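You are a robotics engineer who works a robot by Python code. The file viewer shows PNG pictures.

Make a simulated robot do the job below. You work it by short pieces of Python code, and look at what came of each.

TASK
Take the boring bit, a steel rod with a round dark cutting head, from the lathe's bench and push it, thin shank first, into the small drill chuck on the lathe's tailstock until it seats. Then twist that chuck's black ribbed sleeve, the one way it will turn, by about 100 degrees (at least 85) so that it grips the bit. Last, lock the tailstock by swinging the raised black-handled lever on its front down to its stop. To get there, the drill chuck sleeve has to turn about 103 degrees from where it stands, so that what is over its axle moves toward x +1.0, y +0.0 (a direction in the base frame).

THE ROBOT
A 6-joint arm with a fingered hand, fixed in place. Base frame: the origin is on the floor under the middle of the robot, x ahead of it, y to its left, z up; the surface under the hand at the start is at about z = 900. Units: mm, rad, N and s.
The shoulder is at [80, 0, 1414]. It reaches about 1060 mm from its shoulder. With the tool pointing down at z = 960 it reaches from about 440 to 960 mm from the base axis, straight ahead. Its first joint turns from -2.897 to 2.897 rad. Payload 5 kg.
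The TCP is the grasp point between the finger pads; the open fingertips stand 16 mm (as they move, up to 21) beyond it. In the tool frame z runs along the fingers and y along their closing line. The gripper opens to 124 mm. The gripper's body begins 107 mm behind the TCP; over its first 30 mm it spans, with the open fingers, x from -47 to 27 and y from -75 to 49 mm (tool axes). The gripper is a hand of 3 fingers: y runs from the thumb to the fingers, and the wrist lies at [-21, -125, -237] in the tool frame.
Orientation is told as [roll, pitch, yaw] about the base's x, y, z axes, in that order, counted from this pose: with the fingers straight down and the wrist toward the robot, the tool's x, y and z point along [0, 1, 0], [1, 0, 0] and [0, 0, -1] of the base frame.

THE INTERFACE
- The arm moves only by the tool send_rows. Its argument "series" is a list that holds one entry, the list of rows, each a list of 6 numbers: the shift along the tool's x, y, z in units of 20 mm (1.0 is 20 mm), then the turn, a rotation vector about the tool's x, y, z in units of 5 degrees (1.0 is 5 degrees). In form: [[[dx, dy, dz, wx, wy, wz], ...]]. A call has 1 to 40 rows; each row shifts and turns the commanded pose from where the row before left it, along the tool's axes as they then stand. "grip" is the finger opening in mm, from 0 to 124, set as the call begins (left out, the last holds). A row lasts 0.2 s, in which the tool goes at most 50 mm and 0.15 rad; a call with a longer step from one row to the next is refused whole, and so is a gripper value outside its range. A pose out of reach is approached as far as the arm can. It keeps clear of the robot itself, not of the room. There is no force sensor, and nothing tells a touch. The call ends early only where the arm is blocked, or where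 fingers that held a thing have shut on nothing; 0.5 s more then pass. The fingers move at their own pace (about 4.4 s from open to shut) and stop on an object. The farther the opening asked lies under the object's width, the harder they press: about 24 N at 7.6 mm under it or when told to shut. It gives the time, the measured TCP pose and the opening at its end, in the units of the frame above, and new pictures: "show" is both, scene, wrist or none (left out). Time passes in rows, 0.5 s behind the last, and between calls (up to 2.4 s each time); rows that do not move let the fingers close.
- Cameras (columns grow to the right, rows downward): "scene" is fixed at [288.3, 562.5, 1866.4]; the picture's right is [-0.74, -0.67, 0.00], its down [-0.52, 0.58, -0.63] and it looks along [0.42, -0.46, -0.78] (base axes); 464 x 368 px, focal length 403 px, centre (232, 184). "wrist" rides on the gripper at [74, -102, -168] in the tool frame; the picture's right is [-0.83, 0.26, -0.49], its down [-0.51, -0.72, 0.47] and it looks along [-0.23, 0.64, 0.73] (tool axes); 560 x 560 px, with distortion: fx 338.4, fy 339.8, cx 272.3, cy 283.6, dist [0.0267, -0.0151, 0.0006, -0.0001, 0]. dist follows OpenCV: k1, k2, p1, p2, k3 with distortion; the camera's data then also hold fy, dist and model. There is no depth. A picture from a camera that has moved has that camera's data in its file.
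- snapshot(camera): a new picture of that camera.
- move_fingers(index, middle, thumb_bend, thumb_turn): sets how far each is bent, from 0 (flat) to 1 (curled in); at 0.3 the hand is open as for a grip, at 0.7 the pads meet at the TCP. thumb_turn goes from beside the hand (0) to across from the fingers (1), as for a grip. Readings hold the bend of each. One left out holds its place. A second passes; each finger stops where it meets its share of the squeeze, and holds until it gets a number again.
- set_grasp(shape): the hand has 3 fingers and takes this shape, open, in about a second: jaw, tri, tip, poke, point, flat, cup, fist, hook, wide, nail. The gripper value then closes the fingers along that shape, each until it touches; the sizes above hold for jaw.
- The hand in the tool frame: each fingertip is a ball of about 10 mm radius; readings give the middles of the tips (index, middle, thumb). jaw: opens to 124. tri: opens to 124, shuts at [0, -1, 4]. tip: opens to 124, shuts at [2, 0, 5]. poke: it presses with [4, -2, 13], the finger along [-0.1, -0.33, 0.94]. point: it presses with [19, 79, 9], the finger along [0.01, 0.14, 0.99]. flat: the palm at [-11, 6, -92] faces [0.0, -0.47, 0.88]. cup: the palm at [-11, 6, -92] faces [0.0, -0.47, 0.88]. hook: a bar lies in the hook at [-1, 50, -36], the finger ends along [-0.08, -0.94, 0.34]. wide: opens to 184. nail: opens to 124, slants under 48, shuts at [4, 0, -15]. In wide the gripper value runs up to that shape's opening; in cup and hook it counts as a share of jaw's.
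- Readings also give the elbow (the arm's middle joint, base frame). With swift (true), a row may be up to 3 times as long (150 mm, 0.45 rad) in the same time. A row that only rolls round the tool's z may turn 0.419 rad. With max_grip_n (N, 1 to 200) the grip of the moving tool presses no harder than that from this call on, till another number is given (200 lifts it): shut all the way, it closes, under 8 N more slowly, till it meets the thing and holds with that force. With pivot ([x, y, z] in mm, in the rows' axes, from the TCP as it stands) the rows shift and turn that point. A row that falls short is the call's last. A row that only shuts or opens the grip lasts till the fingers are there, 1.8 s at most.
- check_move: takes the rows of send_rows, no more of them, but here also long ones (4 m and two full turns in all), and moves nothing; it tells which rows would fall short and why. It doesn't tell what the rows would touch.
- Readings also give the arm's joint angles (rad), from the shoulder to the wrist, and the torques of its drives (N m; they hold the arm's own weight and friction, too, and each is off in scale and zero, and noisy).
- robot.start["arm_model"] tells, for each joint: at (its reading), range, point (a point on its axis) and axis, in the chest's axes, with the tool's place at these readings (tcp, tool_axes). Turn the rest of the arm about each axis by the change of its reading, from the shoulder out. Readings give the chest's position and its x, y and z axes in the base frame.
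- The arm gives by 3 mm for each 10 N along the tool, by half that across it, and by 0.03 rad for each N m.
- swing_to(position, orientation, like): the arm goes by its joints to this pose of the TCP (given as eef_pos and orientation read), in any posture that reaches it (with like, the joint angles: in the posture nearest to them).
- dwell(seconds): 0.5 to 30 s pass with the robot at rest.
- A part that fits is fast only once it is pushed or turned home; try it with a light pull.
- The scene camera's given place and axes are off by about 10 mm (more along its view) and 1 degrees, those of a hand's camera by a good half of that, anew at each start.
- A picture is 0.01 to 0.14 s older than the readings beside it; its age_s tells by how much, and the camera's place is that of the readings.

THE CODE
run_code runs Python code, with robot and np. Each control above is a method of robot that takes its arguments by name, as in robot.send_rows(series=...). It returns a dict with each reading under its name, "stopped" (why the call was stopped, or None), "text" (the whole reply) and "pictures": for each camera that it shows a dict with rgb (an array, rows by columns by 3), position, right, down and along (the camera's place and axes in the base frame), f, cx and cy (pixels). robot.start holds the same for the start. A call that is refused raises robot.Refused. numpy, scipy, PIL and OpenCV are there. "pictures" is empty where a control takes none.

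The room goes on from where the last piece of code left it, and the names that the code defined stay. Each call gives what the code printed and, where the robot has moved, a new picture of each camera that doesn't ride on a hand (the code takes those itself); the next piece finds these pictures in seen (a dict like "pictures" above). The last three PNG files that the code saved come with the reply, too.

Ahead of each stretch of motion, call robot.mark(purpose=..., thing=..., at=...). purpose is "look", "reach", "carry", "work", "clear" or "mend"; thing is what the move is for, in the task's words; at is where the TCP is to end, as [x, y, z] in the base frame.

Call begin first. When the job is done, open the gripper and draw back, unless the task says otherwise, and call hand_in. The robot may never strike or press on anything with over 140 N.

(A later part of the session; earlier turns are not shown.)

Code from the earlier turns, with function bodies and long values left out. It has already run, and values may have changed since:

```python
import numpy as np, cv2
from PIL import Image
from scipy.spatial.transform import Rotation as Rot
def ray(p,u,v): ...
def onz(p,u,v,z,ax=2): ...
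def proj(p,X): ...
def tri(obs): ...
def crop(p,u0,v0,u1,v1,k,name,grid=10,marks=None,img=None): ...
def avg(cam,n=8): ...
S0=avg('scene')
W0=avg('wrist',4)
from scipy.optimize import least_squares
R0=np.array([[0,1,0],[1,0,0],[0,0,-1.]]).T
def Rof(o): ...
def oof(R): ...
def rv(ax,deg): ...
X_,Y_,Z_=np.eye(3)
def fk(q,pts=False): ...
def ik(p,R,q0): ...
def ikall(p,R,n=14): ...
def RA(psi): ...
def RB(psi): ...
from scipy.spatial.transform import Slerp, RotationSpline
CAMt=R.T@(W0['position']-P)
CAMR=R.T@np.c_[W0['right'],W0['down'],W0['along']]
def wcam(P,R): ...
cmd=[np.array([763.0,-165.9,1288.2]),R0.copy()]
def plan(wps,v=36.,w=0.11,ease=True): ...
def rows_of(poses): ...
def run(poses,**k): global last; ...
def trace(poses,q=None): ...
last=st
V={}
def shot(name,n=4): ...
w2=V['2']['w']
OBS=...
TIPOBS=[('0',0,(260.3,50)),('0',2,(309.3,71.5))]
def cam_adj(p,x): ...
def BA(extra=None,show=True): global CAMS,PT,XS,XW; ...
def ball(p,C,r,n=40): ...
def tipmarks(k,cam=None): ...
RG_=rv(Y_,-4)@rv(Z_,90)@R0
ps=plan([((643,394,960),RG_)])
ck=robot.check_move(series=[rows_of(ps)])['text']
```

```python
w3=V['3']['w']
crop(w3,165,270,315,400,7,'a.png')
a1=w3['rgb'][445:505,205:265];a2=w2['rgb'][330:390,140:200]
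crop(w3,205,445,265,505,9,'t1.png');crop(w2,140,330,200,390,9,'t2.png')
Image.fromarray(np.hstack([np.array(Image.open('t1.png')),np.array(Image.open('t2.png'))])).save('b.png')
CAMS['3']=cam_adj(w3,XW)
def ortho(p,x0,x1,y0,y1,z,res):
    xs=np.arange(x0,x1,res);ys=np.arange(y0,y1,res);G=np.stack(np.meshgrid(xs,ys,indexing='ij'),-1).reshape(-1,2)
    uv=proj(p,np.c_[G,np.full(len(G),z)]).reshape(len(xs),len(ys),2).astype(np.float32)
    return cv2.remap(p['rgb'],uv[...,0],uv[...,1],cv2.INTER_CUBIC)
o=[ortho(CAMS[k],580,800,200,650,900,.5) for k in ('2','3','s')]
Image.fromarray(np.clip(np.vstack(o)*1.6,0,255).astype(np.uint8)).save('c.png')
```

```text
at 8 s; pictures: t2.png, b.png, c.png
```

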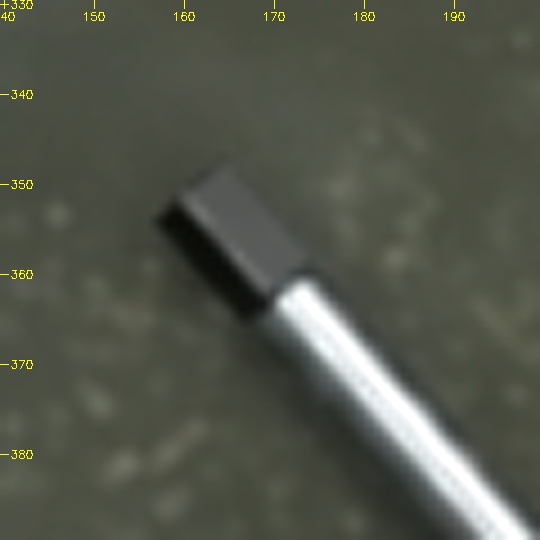

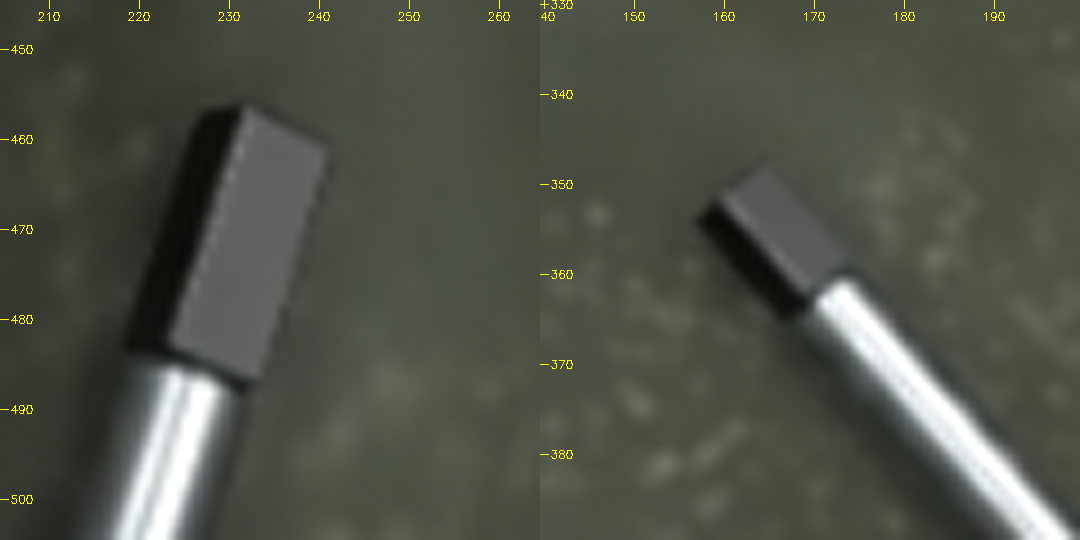

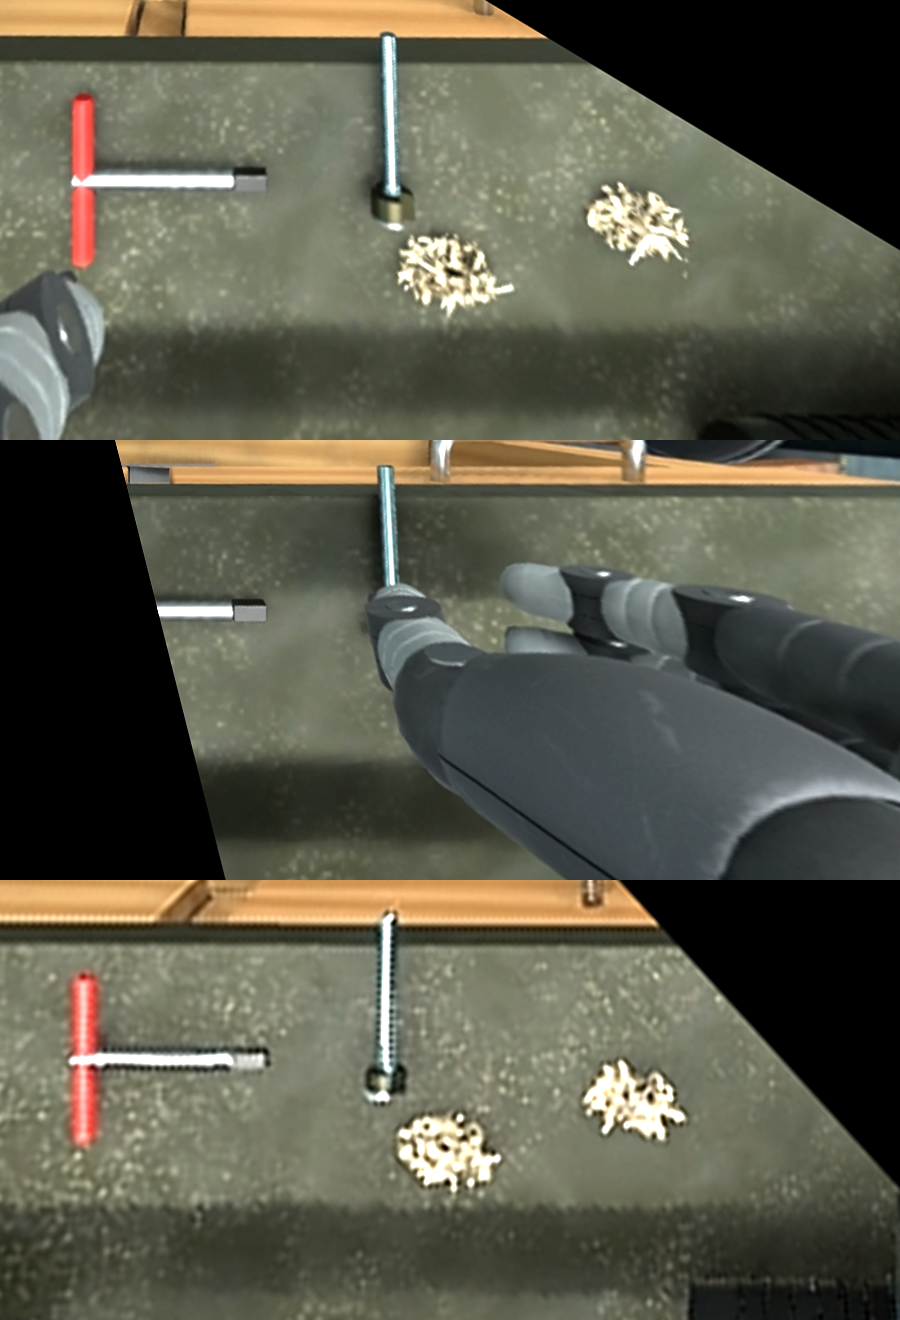

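```python
from scipy import ndimage as ndi
def benchmask(rgb):
    a=cv2.GaussianBlur(rgb.astype(np.float32),(0,0),1.5);r,g,b=a[...,0],a[...,1],a[...,2]
    return (g-b>2.0)&(g-r>-3)&(g-r<12)&(g<125)&(g>22)
def ortho2(p,box,z,res):
    x0,x1,y0,y1=box;xs=np.arange(x0,x1,res);ys=np.arange(y0,y1,res);G=np.stack(np.meshgrid(xs,ys,indexing='ij'),-1).reshape(-1,2)
    X=np.c_[G,np.full(len(G),z)];D=X-p['position'];ok=(D@p['along'])/np.linalg.norm(D,axis=1)>.6
    uv=proj(p,X);uv[~ok]=-99;uv=uv.reshape(len(xs),len(ys),2).astype(np.float32)
    g=cv2.remap(p['rgb'].astype(np.float32).mean(2),uv[...,0],uv[...,1],cv2.INTER_CUBIC)
    m=cv2.remap(benchmask(p['rgb']).astype(np.float32),uv[...,0],uv[...,1],cv2.INTER_LINEAR)>.5
    return np.log(np.maximum(g,5)),m
def automatch(keys,z,box=(612,1150,-300,700),res=.7,h=24,step=36):
    for k in [k for k in OBS if k.startswith('auto')]: del OBS[k]
    O={}
    for k in keys:
        g,m=ortho2(CAMS[k],box,z,res);O[k]=(cv2.GaussianBlur(g,(0,0),1.3)-cv2.GaussianBlur(g,(0,0),5),ndi.binary_erosion(ndi.binary_closing(m,iterations=3),iterations=6))
    H,Wd=O[keys[0]][0].shape;n=0;s=14;cnt={}
    for i in range(h+s,H-h-s,step):
        for j in range(h+s,Wd-h-s,step):
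            vis=[k for k in keys if O[k][1][i-h:i+h+1,j-h:j+h+1].mean()>.985]
            if len(vis)<2: continue
            ref=vis[0];T=O[ref][0][i-h:i+h+1,j-h:j+h+1];ob={ref:(0,0)}
            for k in vis[1:]:
                c=cv2.matchTemplate(O[k][0][i-h-s:i+h+s+1,j-h-s:j+h+s+1],T,cv2.TM_CCOEFF_NORMED)
                a,b=np.unravel_index(c.argmax(),c.shape)
                if c.max()<.55 or min(a,b)==0 or max(a,b)==2*s: continue
                da=.5*(c[a-1,b]-c[a+1,b])/(c[a-1,b]-2*c[a,b]+c[a+1,b]);db=.5*(c[a,b-1]-c[a,b+1])/(c[a,b-1]-2*c[a,b]+c[a,b+1])
                ob[k]=(a+da-s,b+db-s)
            if len(ob)>1:
                OBS['auto%d'%n]={k:tuple(proj(CAMS[k],[box[0]+(i+d[0])*res,box[2]+(j+d[1])*res,z])[0]) for k,d in ob.items()};n+=1
                cnt[tuple(ob)]=cnt.get(tuple(ob),0)+1
    print(cnt)
automatch(['3','2','0','1','s'],898)
OBS['k1']={'2':(159.3,351.6),'3':(231.8,456.2)};OBS['k2']={'2':(164.8,347.6),'3':(241,461)};OBS['btip']['3']=(181.5,332.5)
WT=[('2',0,(275.5,292.7)),('2',1,(303.5,309)),('2',2,(261,377)),('0',2,(240,449))]
TIPOBS+= [('1',0,(253.5,135.8)),('1',2,(279,148.5))]
OBS.pop('foot3');OBS.pop('foot2')
from scipy.sparse import lil_matrix
def rays(p,uv):
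    uv=np.array(uv,float).reshape(-1,2)
    if 'dist' in p:
        K=np.array([[p['f'],0,p['cx']],[0,p['fy'],p['cy']],[0,0,1]]);xy=cv2.undistortPoints(uv[:,None],K,np.array(p['dist']))[:,0]
    else: xy=(uv-[p['cx'],p['cy']])/p['f']
    return np.c_[xy,np.ones(len(xy))]
def BA(extra=None,show=True):
    global CAMS,PT,XS,XW,ZB,XV
    names=[k for k in OBS if len(OBS[k])>1 and not k.startswith('auto')];au=[k for k in OBS if k.startswith('auto')];vs=list(V)
    raw={k:V[k]['w'] for k in vs};raw['s']=S0;n0=13+6*len(vs)
    AU={c:([i for i,k in enumerate(au) if c in OBS[k]]) for c in raw};AU={c:(np.array(I),rays(raw[c],[OBS[au[i]][c] for i in I])) for c,I in AU.items() if I}
    x0=np.r_[np.zeros(n0-1),900,np.concatenate([tri([(raw[c],*uv) for c,uv in OBS[k].items()])[0] for k in names])];x0[:6]=XS;x0[6:12]=XW
    def unpack(x):
        C={k:cam_adj(raw[k],x[6:12]+x[12+6*i:18+6*i]) for i,k in enumerate(vs)};C['s']=cam_adj(S0,x[:6])
        return C,dict(zip(names,x[n0:].reshape(-1,3)))
    rob=lambda e:(e/(1+(e/2.5)**2)**.25).ravel()
    def f(x):
        C,Q=unpack(x);r=[x[:6]/[8,8,15,.7,.7,.7],x[6:12]/[6,6,12,.5,.5,.5],(x[12:n0-1].reshape(-1,6)/[.6,.6,.6,.09,.09,.09]).ravel(),[(x[n0-1]-900)/5]]
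        for c in C:
            ks=[k for k in names if c in OBS[k]]
            if ks: r.append(rob((proj(C[c],[Q[k] for k in ks])-[OBS[k][c] for k in ks])/.55))
        S=np.zeros((len(au),2));Wt=np.zeros(len(au));G={}
        for c,(I,d) in AU.items():
            p=C[c];D=d@np.array([p['right'],p['down'],p['along']]);t=(x[n0-1]-p['position'][2])/D[:,2];g=(p['position']+D*t[:,None])[:,:2];sg=.4*t/p['f']
            G[c]=(g,sg);S[I]+=g/sg[:,None]**2;Wt[I]+=1/sg**2
        for c,(I,d) in AU.items(): r.append(rob((G[c][0]-S[I]/Wt[I,None])/G[c][1][:,None]))
        for v,i,uv in TIPOBS: r.append((proj(C['s'],V[v]['P']+V[v]['R']@V[v]['tips'][i])[0]-uv)/.8)
        ct=toolcam(x[6:12])
        for v,i,uv in WT: r.append((proj(ct,V[v]['tips'][i])[0]-uv)/1.5)
        if extra: r.append(extra(C,Q))
        return np.concatenate(r)
    s=least_squares(f,x0);CAMS,PT=unpack(s.x);XS,XW,ZB=s.x[:6],s.x[6:12],s.x[n0-1]
    sd=np.sqrt(np.diag(np.linalg.inv(s.jac.T@s.jac)))
    print('scene',XS,sd[:6],'\nwrist',XW,sd[6:12],'cost',s.cost,len(s.fun)-len(s.x),'bench',ZB,sd[n0-1]);print(s.x[12:n0-1].reshape(-1,6))
    if show:
        for i,k in enumerate(names): print(k,PT[k],sd[n0+3*i:][:3],{c:(proj(CAMS[c],PT[k])[0]-uv).round(1).tolist() for c,uv in OBS[k].items()})
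def mount():
    global CAMt,CAMR
    CAMR=Rot.from_matrix([v['R'].T@np.c_[v['w']['right'],v['w']['down'],v['w']['along']] for v in V.values()]).mean().as_matrix()
    CAMt=np.mean([v['R'].T@(v['w']['position']-v['P']) for v in V.values()],0);print('mount',CAMt,[ (v['R'].T@(v['w']['position']-v['P'])).round(1).tolist() for v in V.values()])
def toolcam(xw=None): return cam_adj(wcam(np.zeros(3),np.eye(3)),XW if xw is None else xw)
mount();BA()
crop(w3,165,270,315,400,7,'a.png',marks=np.vstack([ball(toolcam(),t,9.5) for t in V['3']['tips']]+[proj(CAMS['3'],PT['btip'])]))
```

```text
{('0', 's'): 43, ('2', 's'): 26, ('3', '2', 's'): 11, ('1', 's'): 10, ('0', '1', 's'): 11, ('2', '1', 's'): 4, ('3', '2'): 16, ('2', '0', '1'): 1, ('0', '1'): 25, ('2', '0', '1', 's'): 6}
mount [  72.97 -102.28 -166.18] [[71.8, -101.6, -165.5], [72.3, -102.3, -166.2], [72.9, -102.9, -167.0], [74.9, -102.4, -166.1]]
scene [ 1.    0.58 -8.38 -0.35  0.51 -0.59] [2.27 1.71 1.69 0.09 0.13 0.08] 
wrist [  2.28   9.24 -16.48  -0.3    0.07  -0.09] [0.47 0.65 0.93 0.11 0.08 0.08] cost 55.0019080471811 746 bench 900.0297899970781 1.3405728160664354
[[-0.28 -0.29  0.15 -0.06 -0.03  0.03]
 [-0.02  0.29 -0.66  0.06  0.01 -0.01]
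 [-0.    0.61 -0.07 -0.06  0.04 -0.01]
 [ 0.73  0.06  0.21 -0.01  0.03 -0.02]]
nose [ 801.66  292.59 1205.51] [1.41 0.76 0.98] {'s': [-1.2, 0.5], '1': [-0.1, -0.3], '2': [0.3, 0.5]}
levtop [ 726.72  108.28 1210.63] [1.83 0.74 1.36] {'s': [0.0, -0.2], '1': [-0.1, 0.0]}
levpiv [ 730.78  138.66 1127.45] [1.84 0.78 1.77] {'s': [-0.1, -1.0], '1': [-0.3, 0.1]}
bedc [ 748.     31.01 1077.89] [1.25 0.92 1.24] {'s': [0.1, -0.1], '1': [-0.1, 0.1], '2': [0.0, -0.1]}
bedc2 [ 785.63   30.17 1077.32] [1.17 0.8  1.49] {'0': [-0.2, -0.5], '1': [0.1, 0.7]}
bedc3 [ 813.87   30.64 1076.77] [1.27 0.83 1.54] {'0': [-0.0, -0.1], '1': [0.0, 0.2]}
bedc4 [ 850.85   30.8  1077.39] [1.45 0.88 1.63] {'0': [-0.1, -0.2], '1': [0.0, 0.3]}
bolt [712.57  65.14 923.8 ] [1.31 0.91 1.87] {'s': [-0.0, 0.6], '1': [-0.1, 0.5], '2': [0.4, -0.4]}
cookie1 [678.2  -27.99 915.43] [2.65 1.65 5.  ] {'s': [-0.0, -0.1], '1': [-0.0, 0.0]}
cookie2 [663.7  -90.04 912.98] [1.14 0.99 3.1 ] {'s': [0.1, 0.0], '0': [-0.0, -0.0]}
ring [ 903.76 -244.04  911.33] [1.83 1.54 1.76] {'s': [0.0, -0.1], '0': [-0.0, -0.2], '1': [-0.1, 0.0], '2': [-0.0, 0.1]}
ring3 [ 938.66 -314.38  908.34] [2.08 1.87 1.86] {'s': [-0.1, -0.1], '0': [0.3, -0.2], '1': [-0.6, -0.2], '2': [0.1, 0.4]}
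hole [768.78 -83.55 977.69] [1.4  0.99 3.04] {'s': [-0.2, -0.1], '0': [-0.0, 0.1]}
hand [ 800.46   10.66 1243.65] [1.22 0.9  1.57] {'s': [0.1, 0.1], '0': [0.0, -0.0]}
plug [1196.54 -110.01 1062.8 ] [3.98 1.62 2.89] {'s': [-0.1, -0.2], '0': [-0.1, 0.1]}
btip [595.33 390.72 902.04] [0.97 0.89 1.93] {'s': [0.1, 0.2], '2': [0.0, 0.2], '3': [0.2, -0.1]}
bhead [672.75 390.25 911.53] [2.   1.05 3.06] {'s': [0.1, 0.2], '2': [0.1, -0.0]}
keyend [663.9  328.95 906.09] [2.4  0.82 3.92] {'s': [-0.0, -0.0], '2': [-0.0, 0.0]}
keyx [666.22 239.33 902.27] [3.54 1.36 5.88] {'s': [-0.0, 0.0], '2': [0.0, 0.0]}
red1 [705.37 239.79 903.42] [3.51 1.25 4.98] {'s': [-0.1, 0.3], '2': [0.1, 0.0]}
red2 [626.18 239.59 904.52] [3.56 1.55 7.17] {'s': [-0.0, -0.2], '2': [-0.1, 0.0]}
foot1 [708.65  97.72 902.58] [1.33 0.84 1.97] {'1': [-0.0, 0.0], '2': [0.0, -0.0]}
k1 [660.44 330.16 908.84] [1.86 0.94 3.48] {'2': [0.0, -0.2], '3': [-0.1, 0.0]}
k2 [667.14 329.69 910.25] [2.02 0.97 3.62] {'2': [0.0, -0.0], '3': [-0.0, 0.0]}
at 8 s; pictures: a.png
```

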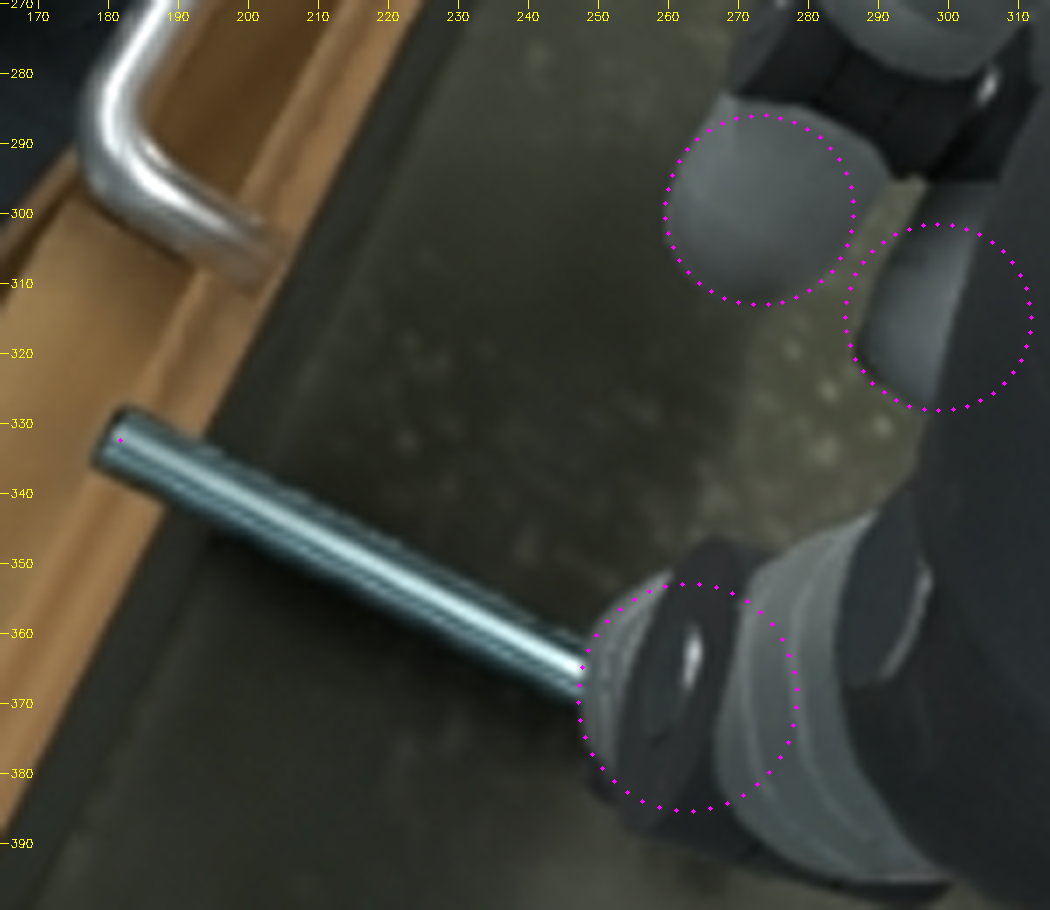

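```python
print('head back',onz(CAMS['2'],126,304.2,910.5))
RG_=rv(Y_,-5)@rv(Z_,90)@R0
robot.mark(purpose='reach',thing='boring bit',at=[640,390,916])
ps=plan([((640.6,389.6,916.2),RG_)],v=12)
run(ps);w,s=shot('4')
def est(k):
    v=V[k];w=v['w'];M=np.c_[w['right'],w['down'],w['along']]@CAMR.T;f=fk(v['q'])
    R=Rot.from_matrix([M,v['R'],f[1]]).mean().as_matrix();Pc=w['position']-R@CAMt
    print('read',v['P'],'cam',Pc,'fk',f[0],'cmd',v['cP'],'rot',np.degrees(Rot.from_matrix(R@v['cR'].T).as_rotvec()));return (v['P']+Pc+f[0])/3,R
for k in V: est(k)
CAMS['4']=cam_adj(w,XW)
crop(w,165,270,315,400,7,'a.png',marks=np.vstack([ball(toolcam(),t,9.5) for t in V['4']['tips']]+[proj(CAMS['4'],np.linspace(PT['btip'],PT['bhead'],10))]))
```

```text
head back [666.85 390.67 910.5 ]
stopped None t 9.1 pos [640.6, 389.6, 917.0] err [0.  0.  0.8] rot err deg [0.46 0.13 0.07] w 29.7
 tips [[7.9, 25.6, 5.3], [-14.1, 25.3, 4.9], [0.3, -26.3, 3.3]] bend [0.6, 0.6, 0.61, 1.0] 
 q [-0.438, 0.571, 0.0, 1.295, 0.55, -1.496, -1.098] tau [2.24, 26.86, -0.24, 6.61, 0.71, 0.62, 0.19]
read [ 762.2 -165.9 1288.4] cam [ 762.9  -166.89 1287.64] fk [ 763.42 -165.67 1287.87] cmd [ 763.  -165.9 1288.2] rot [-0.03  0.01  0.04]
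read [ 647.1   40.1 1234.2] cam [ 647.13   39.2  1234.16] fk [ 646.63   38.98 1234.61] cmd [ 648.   40. 1235.] rot [-0.21  0.1  -0.3 ]
read [ 628.1  277.3 1078.5] cam [ 627.61  277.02 1079.36] fk [ 628.24  276.37 1079.34] cmd [ 628.  275. 1080.] rot [-0.14  0.34 -0.03]
read [641.7 395.6 959.1] cam [639.71 395.34 958.72] fk [641.6  394.92 959.49] cmd [643. 394. 960.] rot [-0.01  0.12  0.13]
read [640.6 389.6 917. ] cam [641.62 389.78 918.68] fk [641.37 389.95 917.99] cmd [640.6 389.6 916.2] rot [0.37 0.13 0.05]
at 9 s; pictures: scene, w_4.png, a.png
```

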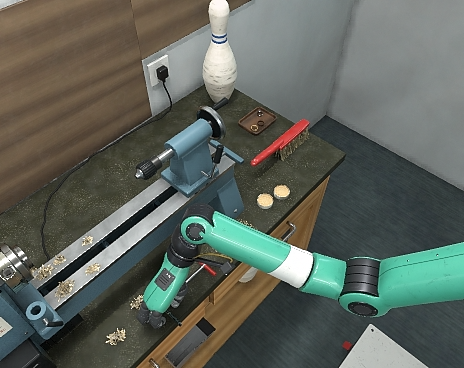

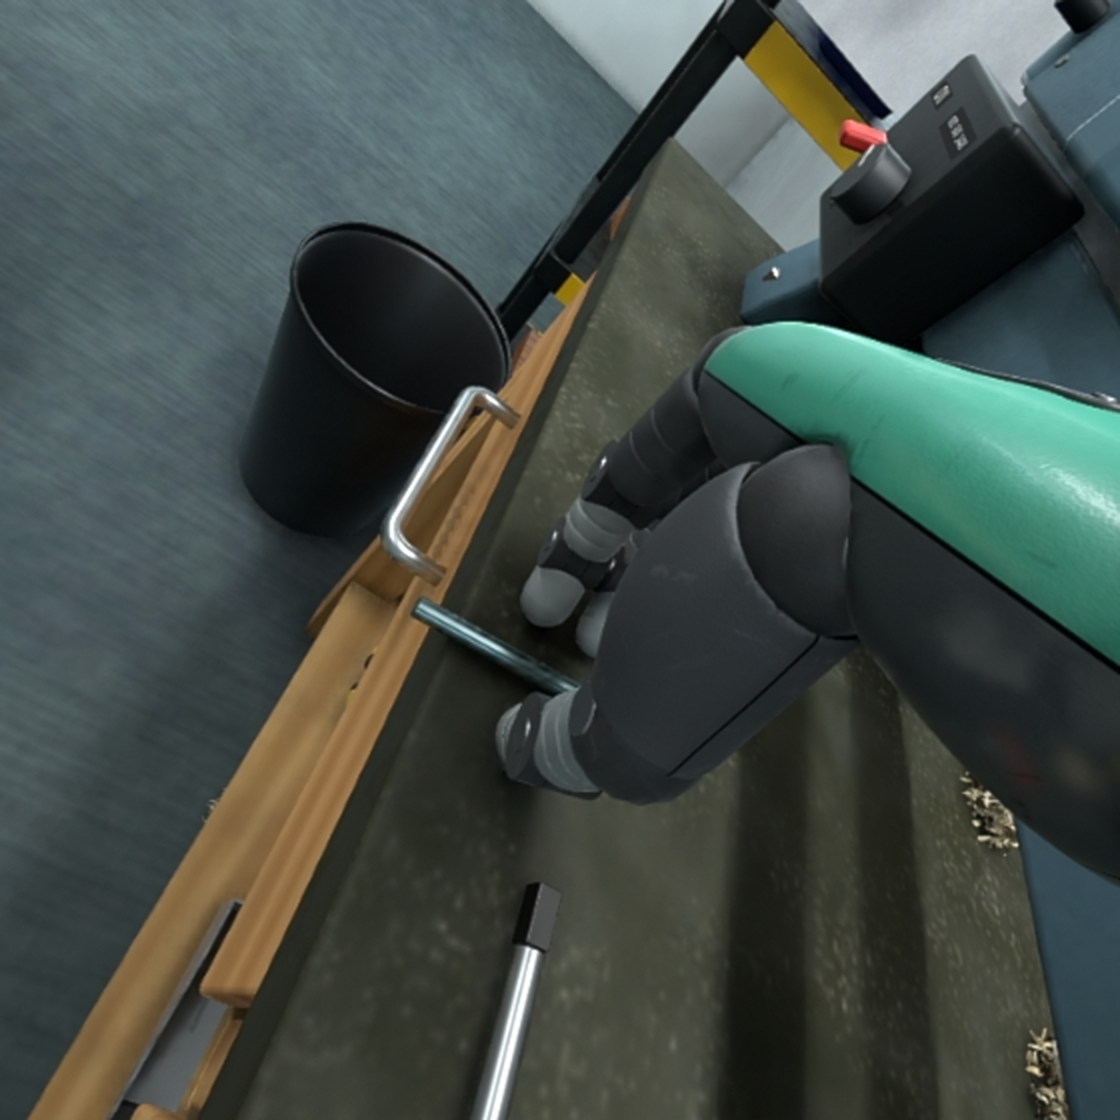

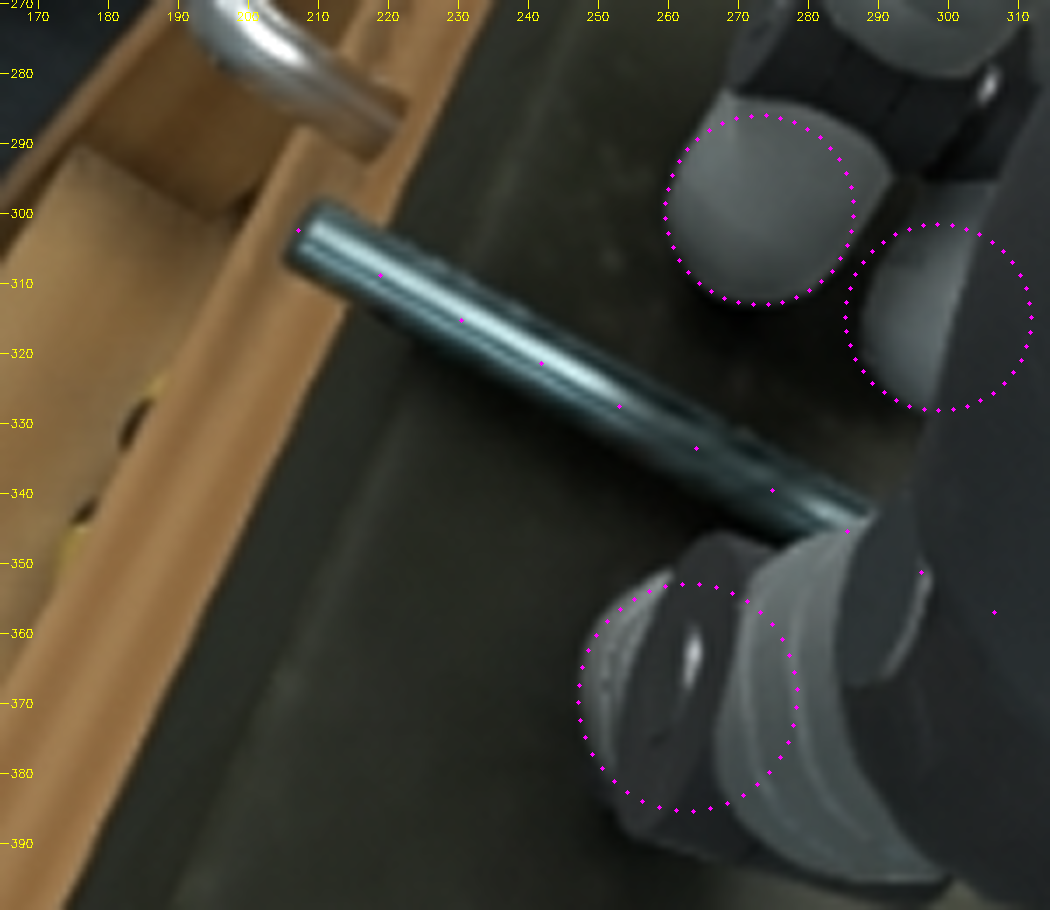

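```python
RG2=rv(X_,3)@rv(Y_,-3)@rv(Z_,90)@R0
robot.mark(purpose='reach',thing='boring bit',at=[655,390,917])
Rm=Slerp([0,1],Rot.from_matrix([RG_,RG2]))
run([(np.array([643,389.6,919.5]),Rm(.2).as_matrix()),(np.array([651,389.8,919.8]),Rm(.7).as_matrix()),(np.array([654.8,389.8,918.5]),RG2),(np.array([654.8,389.8,916.2]),RG2)])
def fing(**k):
    global last
    r=robot.move_fingers(**k);last=r
    print('stopped',r['stopped'],'t',r['clock'],'pos',r['eef_pos'],'err',np.array(r['eef_pos'])-cmd[0],'w',r['gripper_width'],'\n tips',r['fingertips'],'bend',r['bend'],'tau',r['joint torques']);return r
fing(index=0.645,thumb_bend=0.65)
w,s=shot('5');est('5')
CAMS['5']=cam_adj(w,XW)
crop(w,165,270,315,400,7,'a.png',marks=np.vstack([ball(toolcam(),t,9.5) for t in V['5']['tips']]+[proj(CAMS['5'],np.linspace(PT['btip'],PT['bhead'],10))]))
crop(s,120,265,200,345,12,'b.png')
```

```text
stopped None t 10.2 pos [655.6, 391.1, 917.2] err [0.8 1.3 1. ] rot err deg [-0.19  0.14  0.02] w 30.1
 tips [[7.9, 25.6, 5.3], [-14.1, 25.3, 4.9], [1.4, -25.9, 3.5]] bend [0.6, 0.6, 0.6, 1.0] 
 q [-0.41, 0.609, 0.0, 1.215, 0.611, -1.478, -1.124] tau [0.3, 25.63, -0.11, 6.15, 0.63, 0.9, 0.07]
stopped None t 11.1 pos [656.1, 390.6, 917.3] err [1.3 0.8 1.1] w 21.3 
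 tips [[7.1, 19.3, 4.8], [-14.1, 25.3, 4.9], [-0.2, -16.9, 3.8]] bend [0.64, 0.6, 0.67, 1.0] tau [-0.23, 26.03, 0.09, 6.27, 1.24, 0.72, 0.17]
read [656.1 390.6 917.3] cam [654.66 389.93 918.82] fk [655.13 389.95 919.55] cmd [654.8 389.8 916.2] rot [-0.25 -0.04  0.06]
at 11 s; pictures: scene, w_5.png, a.png, b.png
```

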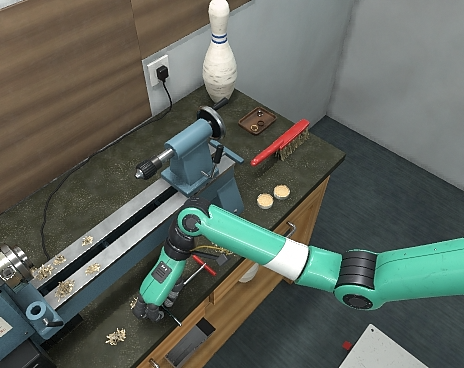

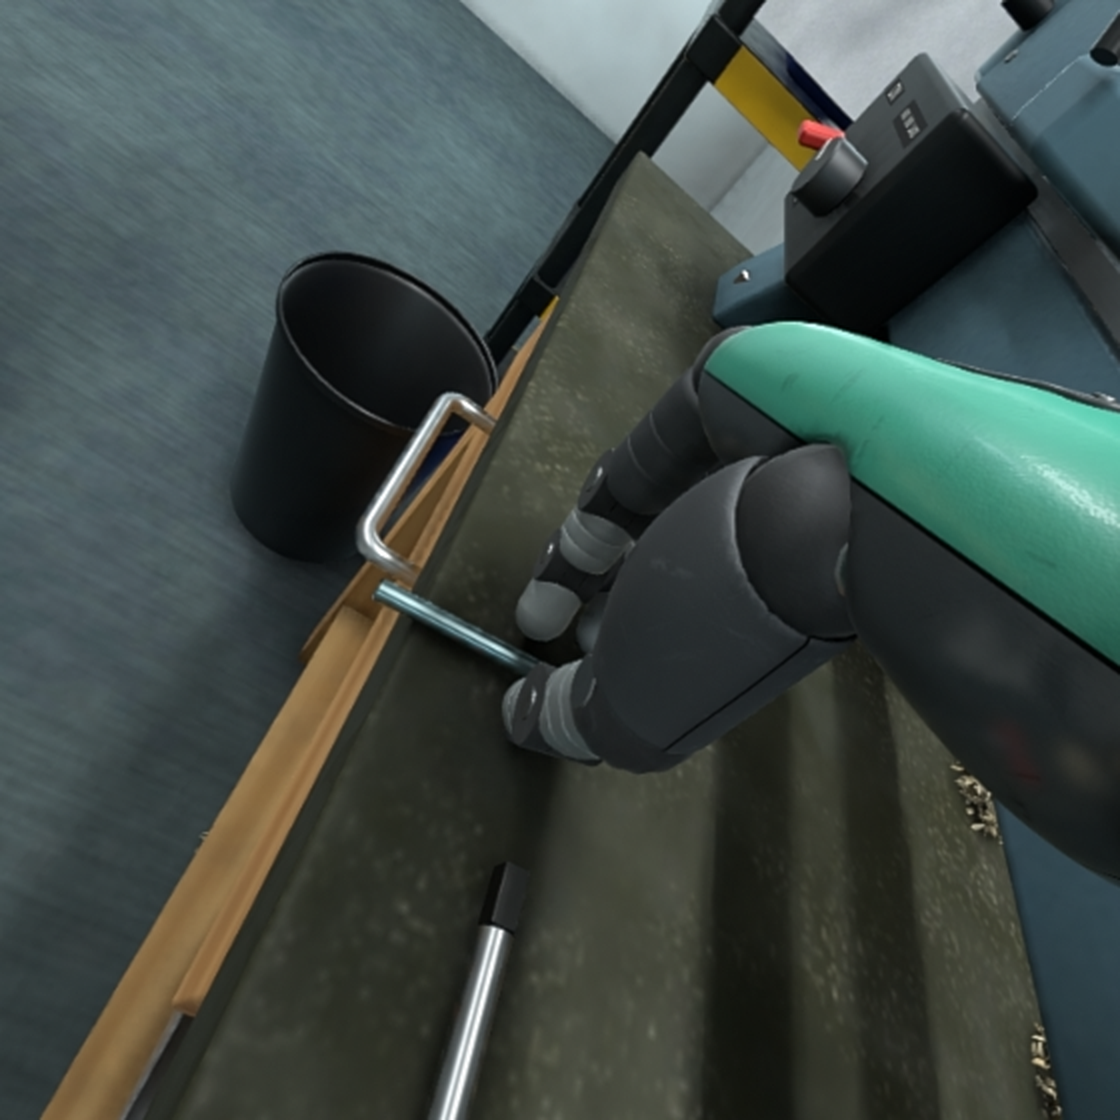

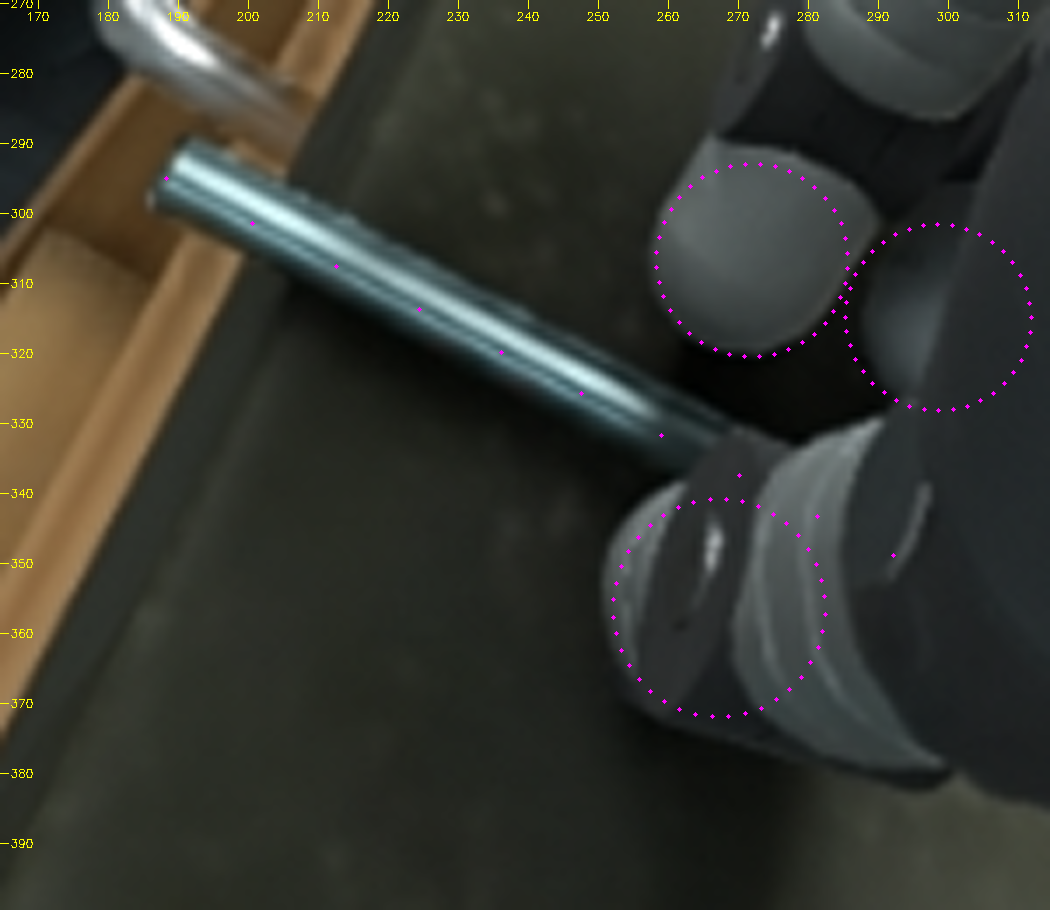

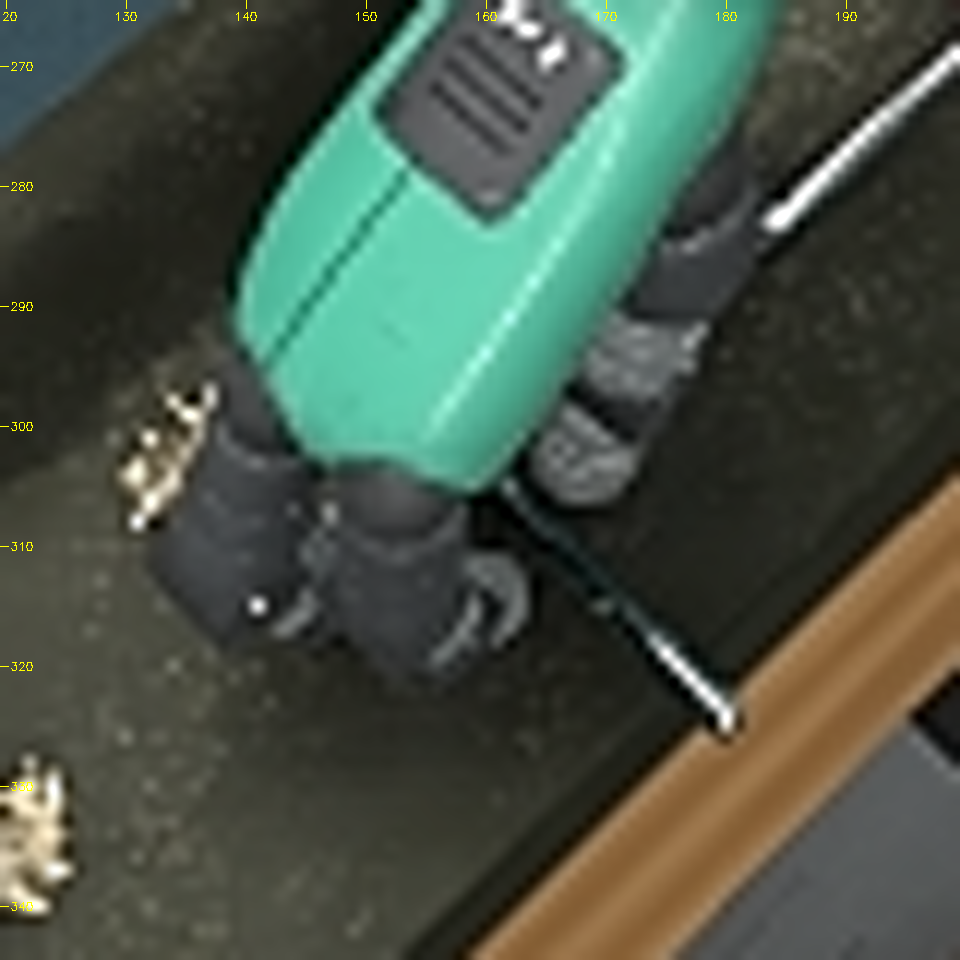

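```python
RG3=rv(Y_,-2.5)@rv(Z_,90)@R0
run([(np.array([654.6,390.2,915.9]),RG3)])
fing(index=0.73,middle=0.66,thumb_bend=0.72)
w,s=shot('6');est('6')
CAMS['6']=cam_adj(w,XW)
crop(w,165,270,315,400,7,'a.png',marks=np.vstack([ball(toolcam(),t,9.5) for t in V['6']['tips']]+[proj(CAMS['6'],np.linspace(PT['btip'],PT['bhead'],10))]))
crop(s,120,265,200,345,12,'b.png')
```

```text
stopped None t 11.8 pos [654.2, 390.6, 916.3] err [-0.4  0.4  0.4] rot err deg [ 0.11 -0.08 -0.05] w 20.4
 tips [[7.1, 19.3, 4.8], [-14.1, 25.3, 4.9], [0.0, -15.8, 3.9]] bend [0.64, 0.6, 0.67, 1.0] 
 q [-0.426, 0.63, 0.0, 1.194, 0.565, -1.496, -1.108] tau [0.65, 27.93, 0.1, 6.6, 0.9, 0.34, 0.14]
stopped None t 12.8 pos [654.4, 390.8, 916.6] err [-0.2  0.6  0.7] w 7.8 
 tips [[9.6, 11.8, 2.7], [-15.9, 13.5, 3.4], [2.5, -10.0, 4.4]] bend [0.7, 0.67, 0.7, 1.0] tau [0.8, 27.47, -0.23, 5.66, 0.75, 0.16, 0.27]
read [654.4 390.8 916.6] cam [654.2  390.08 918.45] fk [655.1  389.79 917.64] cmd [654.6 390.2 915.9] rot [ 0.26 -0.23  0.12]
at 13 s; pictures: scene, w_6.png, a.png, b.png
```

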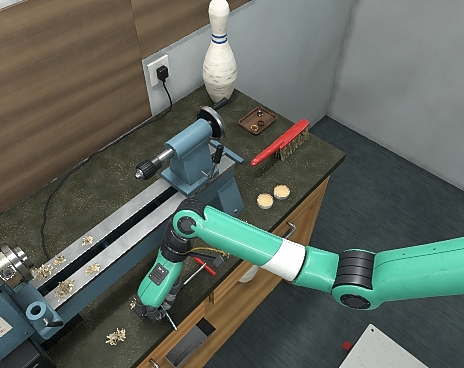

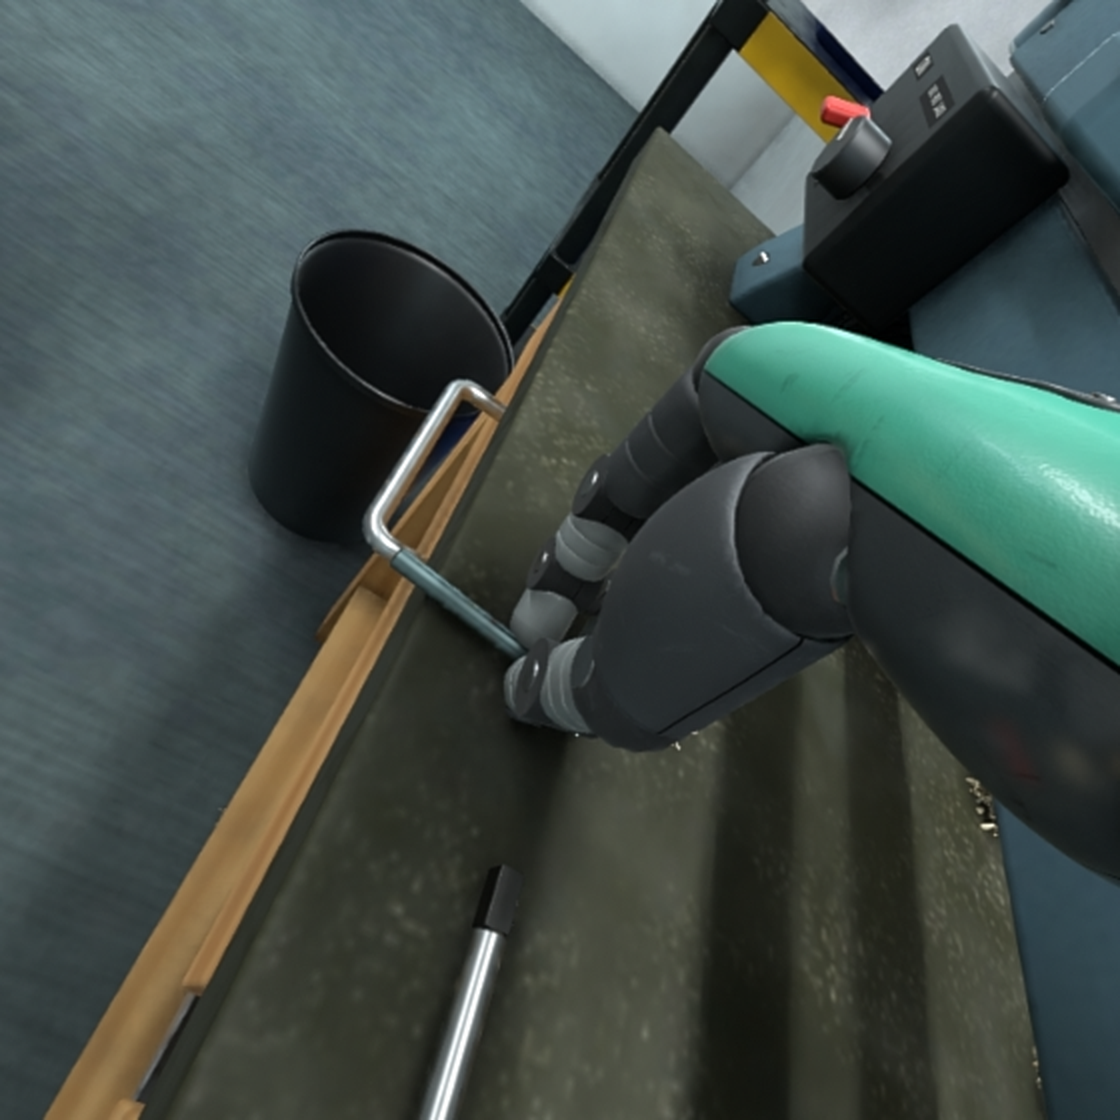

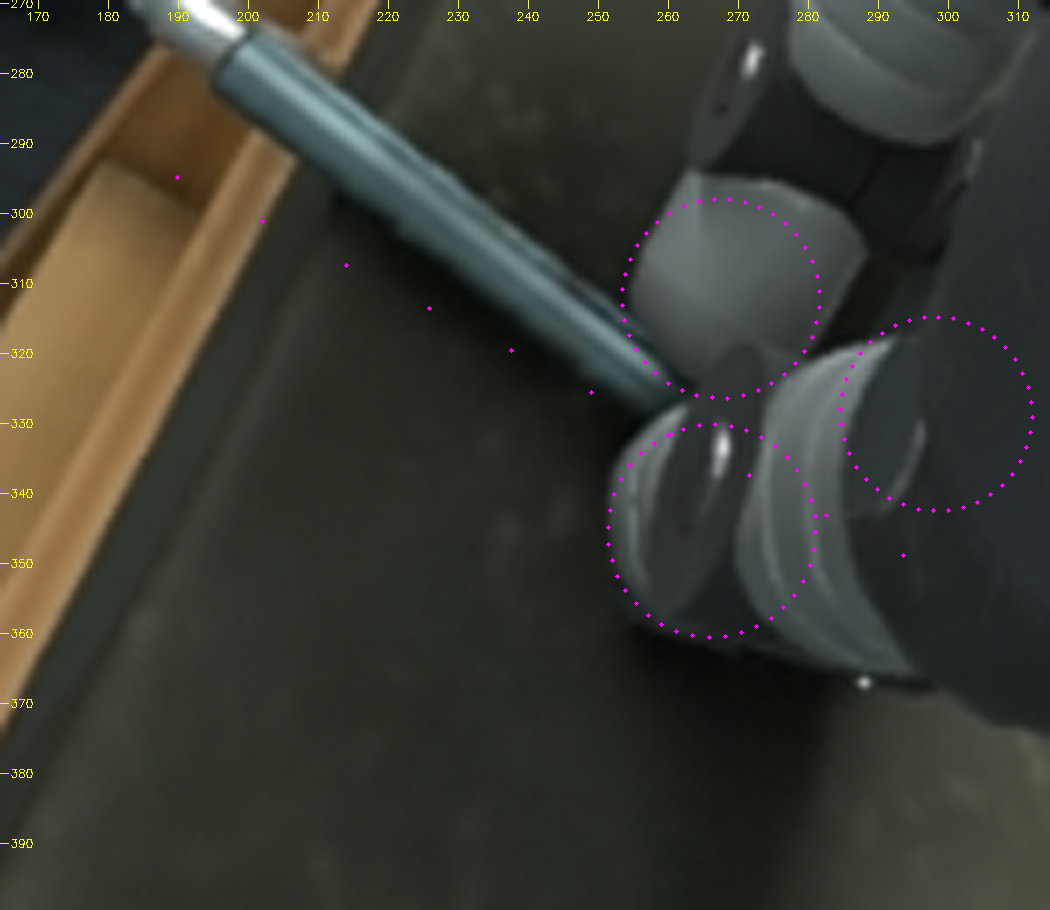

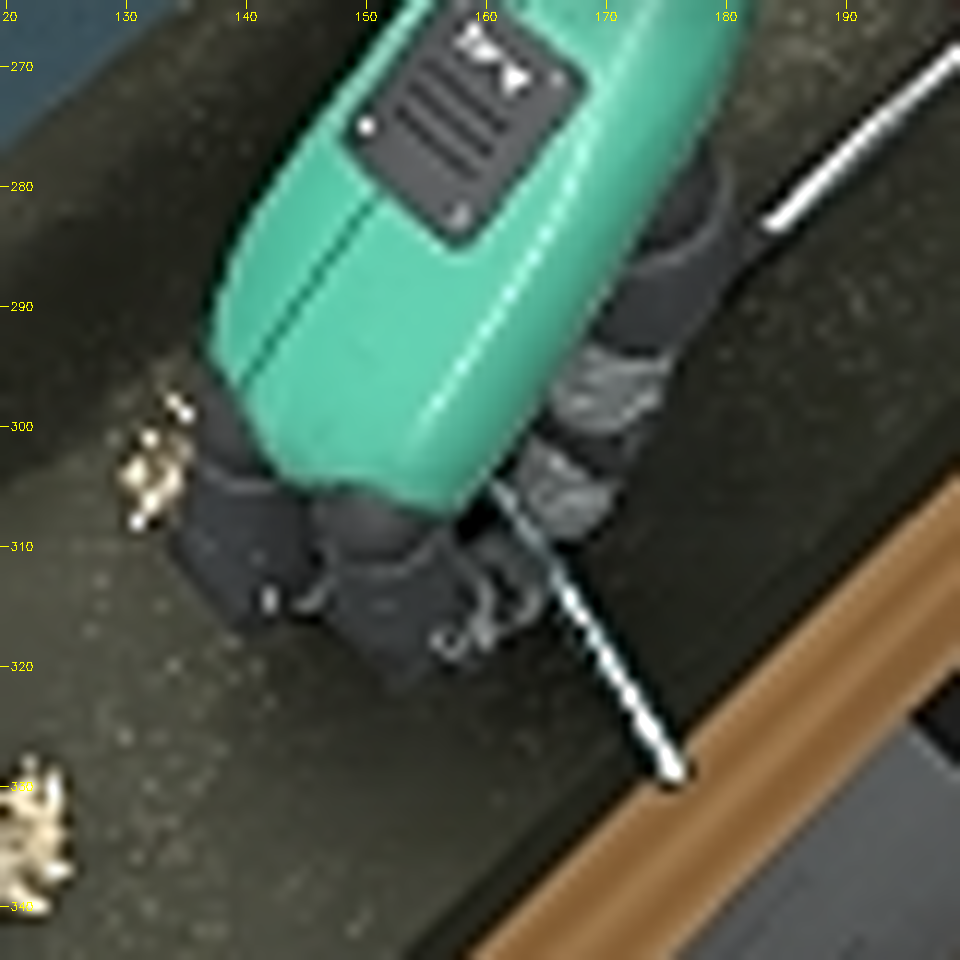

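```python
def plane(p,a,b):
    o,d1=ray(p,*a);_,d2=ray(p,*b);n=np.cross(d1,d2);n/=np.linalg.norm(n);return n,n@o
def line2(p1,a1,b1,p2,a2,b2):
    n2,c2=plane(p2,a2,b2);out=[]
    for uv in (a1,b1):
        o,d=ray(p1,*uv);out.append(o+d*(c2-n2@o)/(n2@d))
    return np.array(out)
L=line2(CAMS['6'],(197.7,278),(259,326.5),CAMS['s'],(175.6,328.6),(166.6,313.6))
P6,R6=est('6');print(L,(L-P6)@R6)
print(tri([(CAMS['6'],197.7,278),(CAMS['s'],175.8,328.9)]))
for z in (902,904,906): print(onz(CAMS['6'],197.7,278,z),onz(CAMS['6'],259,326.5,z+5.5))
for t in V['6']['tips']:
    X=P6+R6@t;d=(L[1]-L[0])/np.linalg.norm(L[1]-L[0]);e=X-L[0];print(X,e@d,e-d*(e@d))
print(last['text'])
g=lambda p:(255*(p['rgb']/255.)**.6).astype(np.uint8)
crop(w,230,280,320,380,10,'a.png',img=g(w));crop(s,140,285,190,335,20,'b.png',img=g(s))
```

```text
read [654.4 390.8 916.6] cam [654.2  390.08 918.45] fk [655.1  389.79 917.64] cmd [654.6 390.2 915.9] rot [ 0.26 -0.23  0.12]
[[594.43 404.71 902.57]
 [645.09 393.58 907.86]] [[60.75 14.54 12.18]
 [ 9.92  3.33  9.25]]
(array([594.78, 404.46, 903.16]), [np.float64(0.4271556328681077), np.float64(0.4271556328681985)])
[594.49 405.12 902.  ] [645.23 393.82 907.5 ]
[594.29 403.68 904.  ] [644.47 392.46 909.5 ]
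[594.09 402.24 906.  ] [643.71 391.11 911.5 ]
[645.08 402.02 914.46] 50.993078754046394 [1.1  8.2  6.71]
[670.58 403.77 914.99] 75.4507309404718 [ 2.84 15.17  4.75]
[652.3  380.24 913.  ] 62.50741565152744 [ -2.87 -11.12   4.09]
clock: 12.8
eef_pos: [654.4, 390.8, 916.6]
orientation: [-0.048, -0.005, 1.573]
gripper_width: 7.8
shape: fingers
bend: [0.7, 0.67, 0.7, 1.0]
fingertips: [[9.6, 11.8, 2.7], [-15.9, 13.5, 3.4], [2.5, -10.0, 4.4]]
joint angles: [-0.424, 0.628, 0.0, 1.196, 0.567, -1.496, -1.112]
joint torques: [0.8, 27.47, -0.23, 5.66, 0.75, 0.16, 0.27]
elbow: [332.1, 114.3, 1101.0]
chest position: [0.6, -0.4, 1413.8]
chest axes: [[1.0, 0.0, 0.0001], [0.0, 1.0, 0.0], [-0.0001, 0.0, 1.0]]
at 13 s; pictures: a.png, b.png
```

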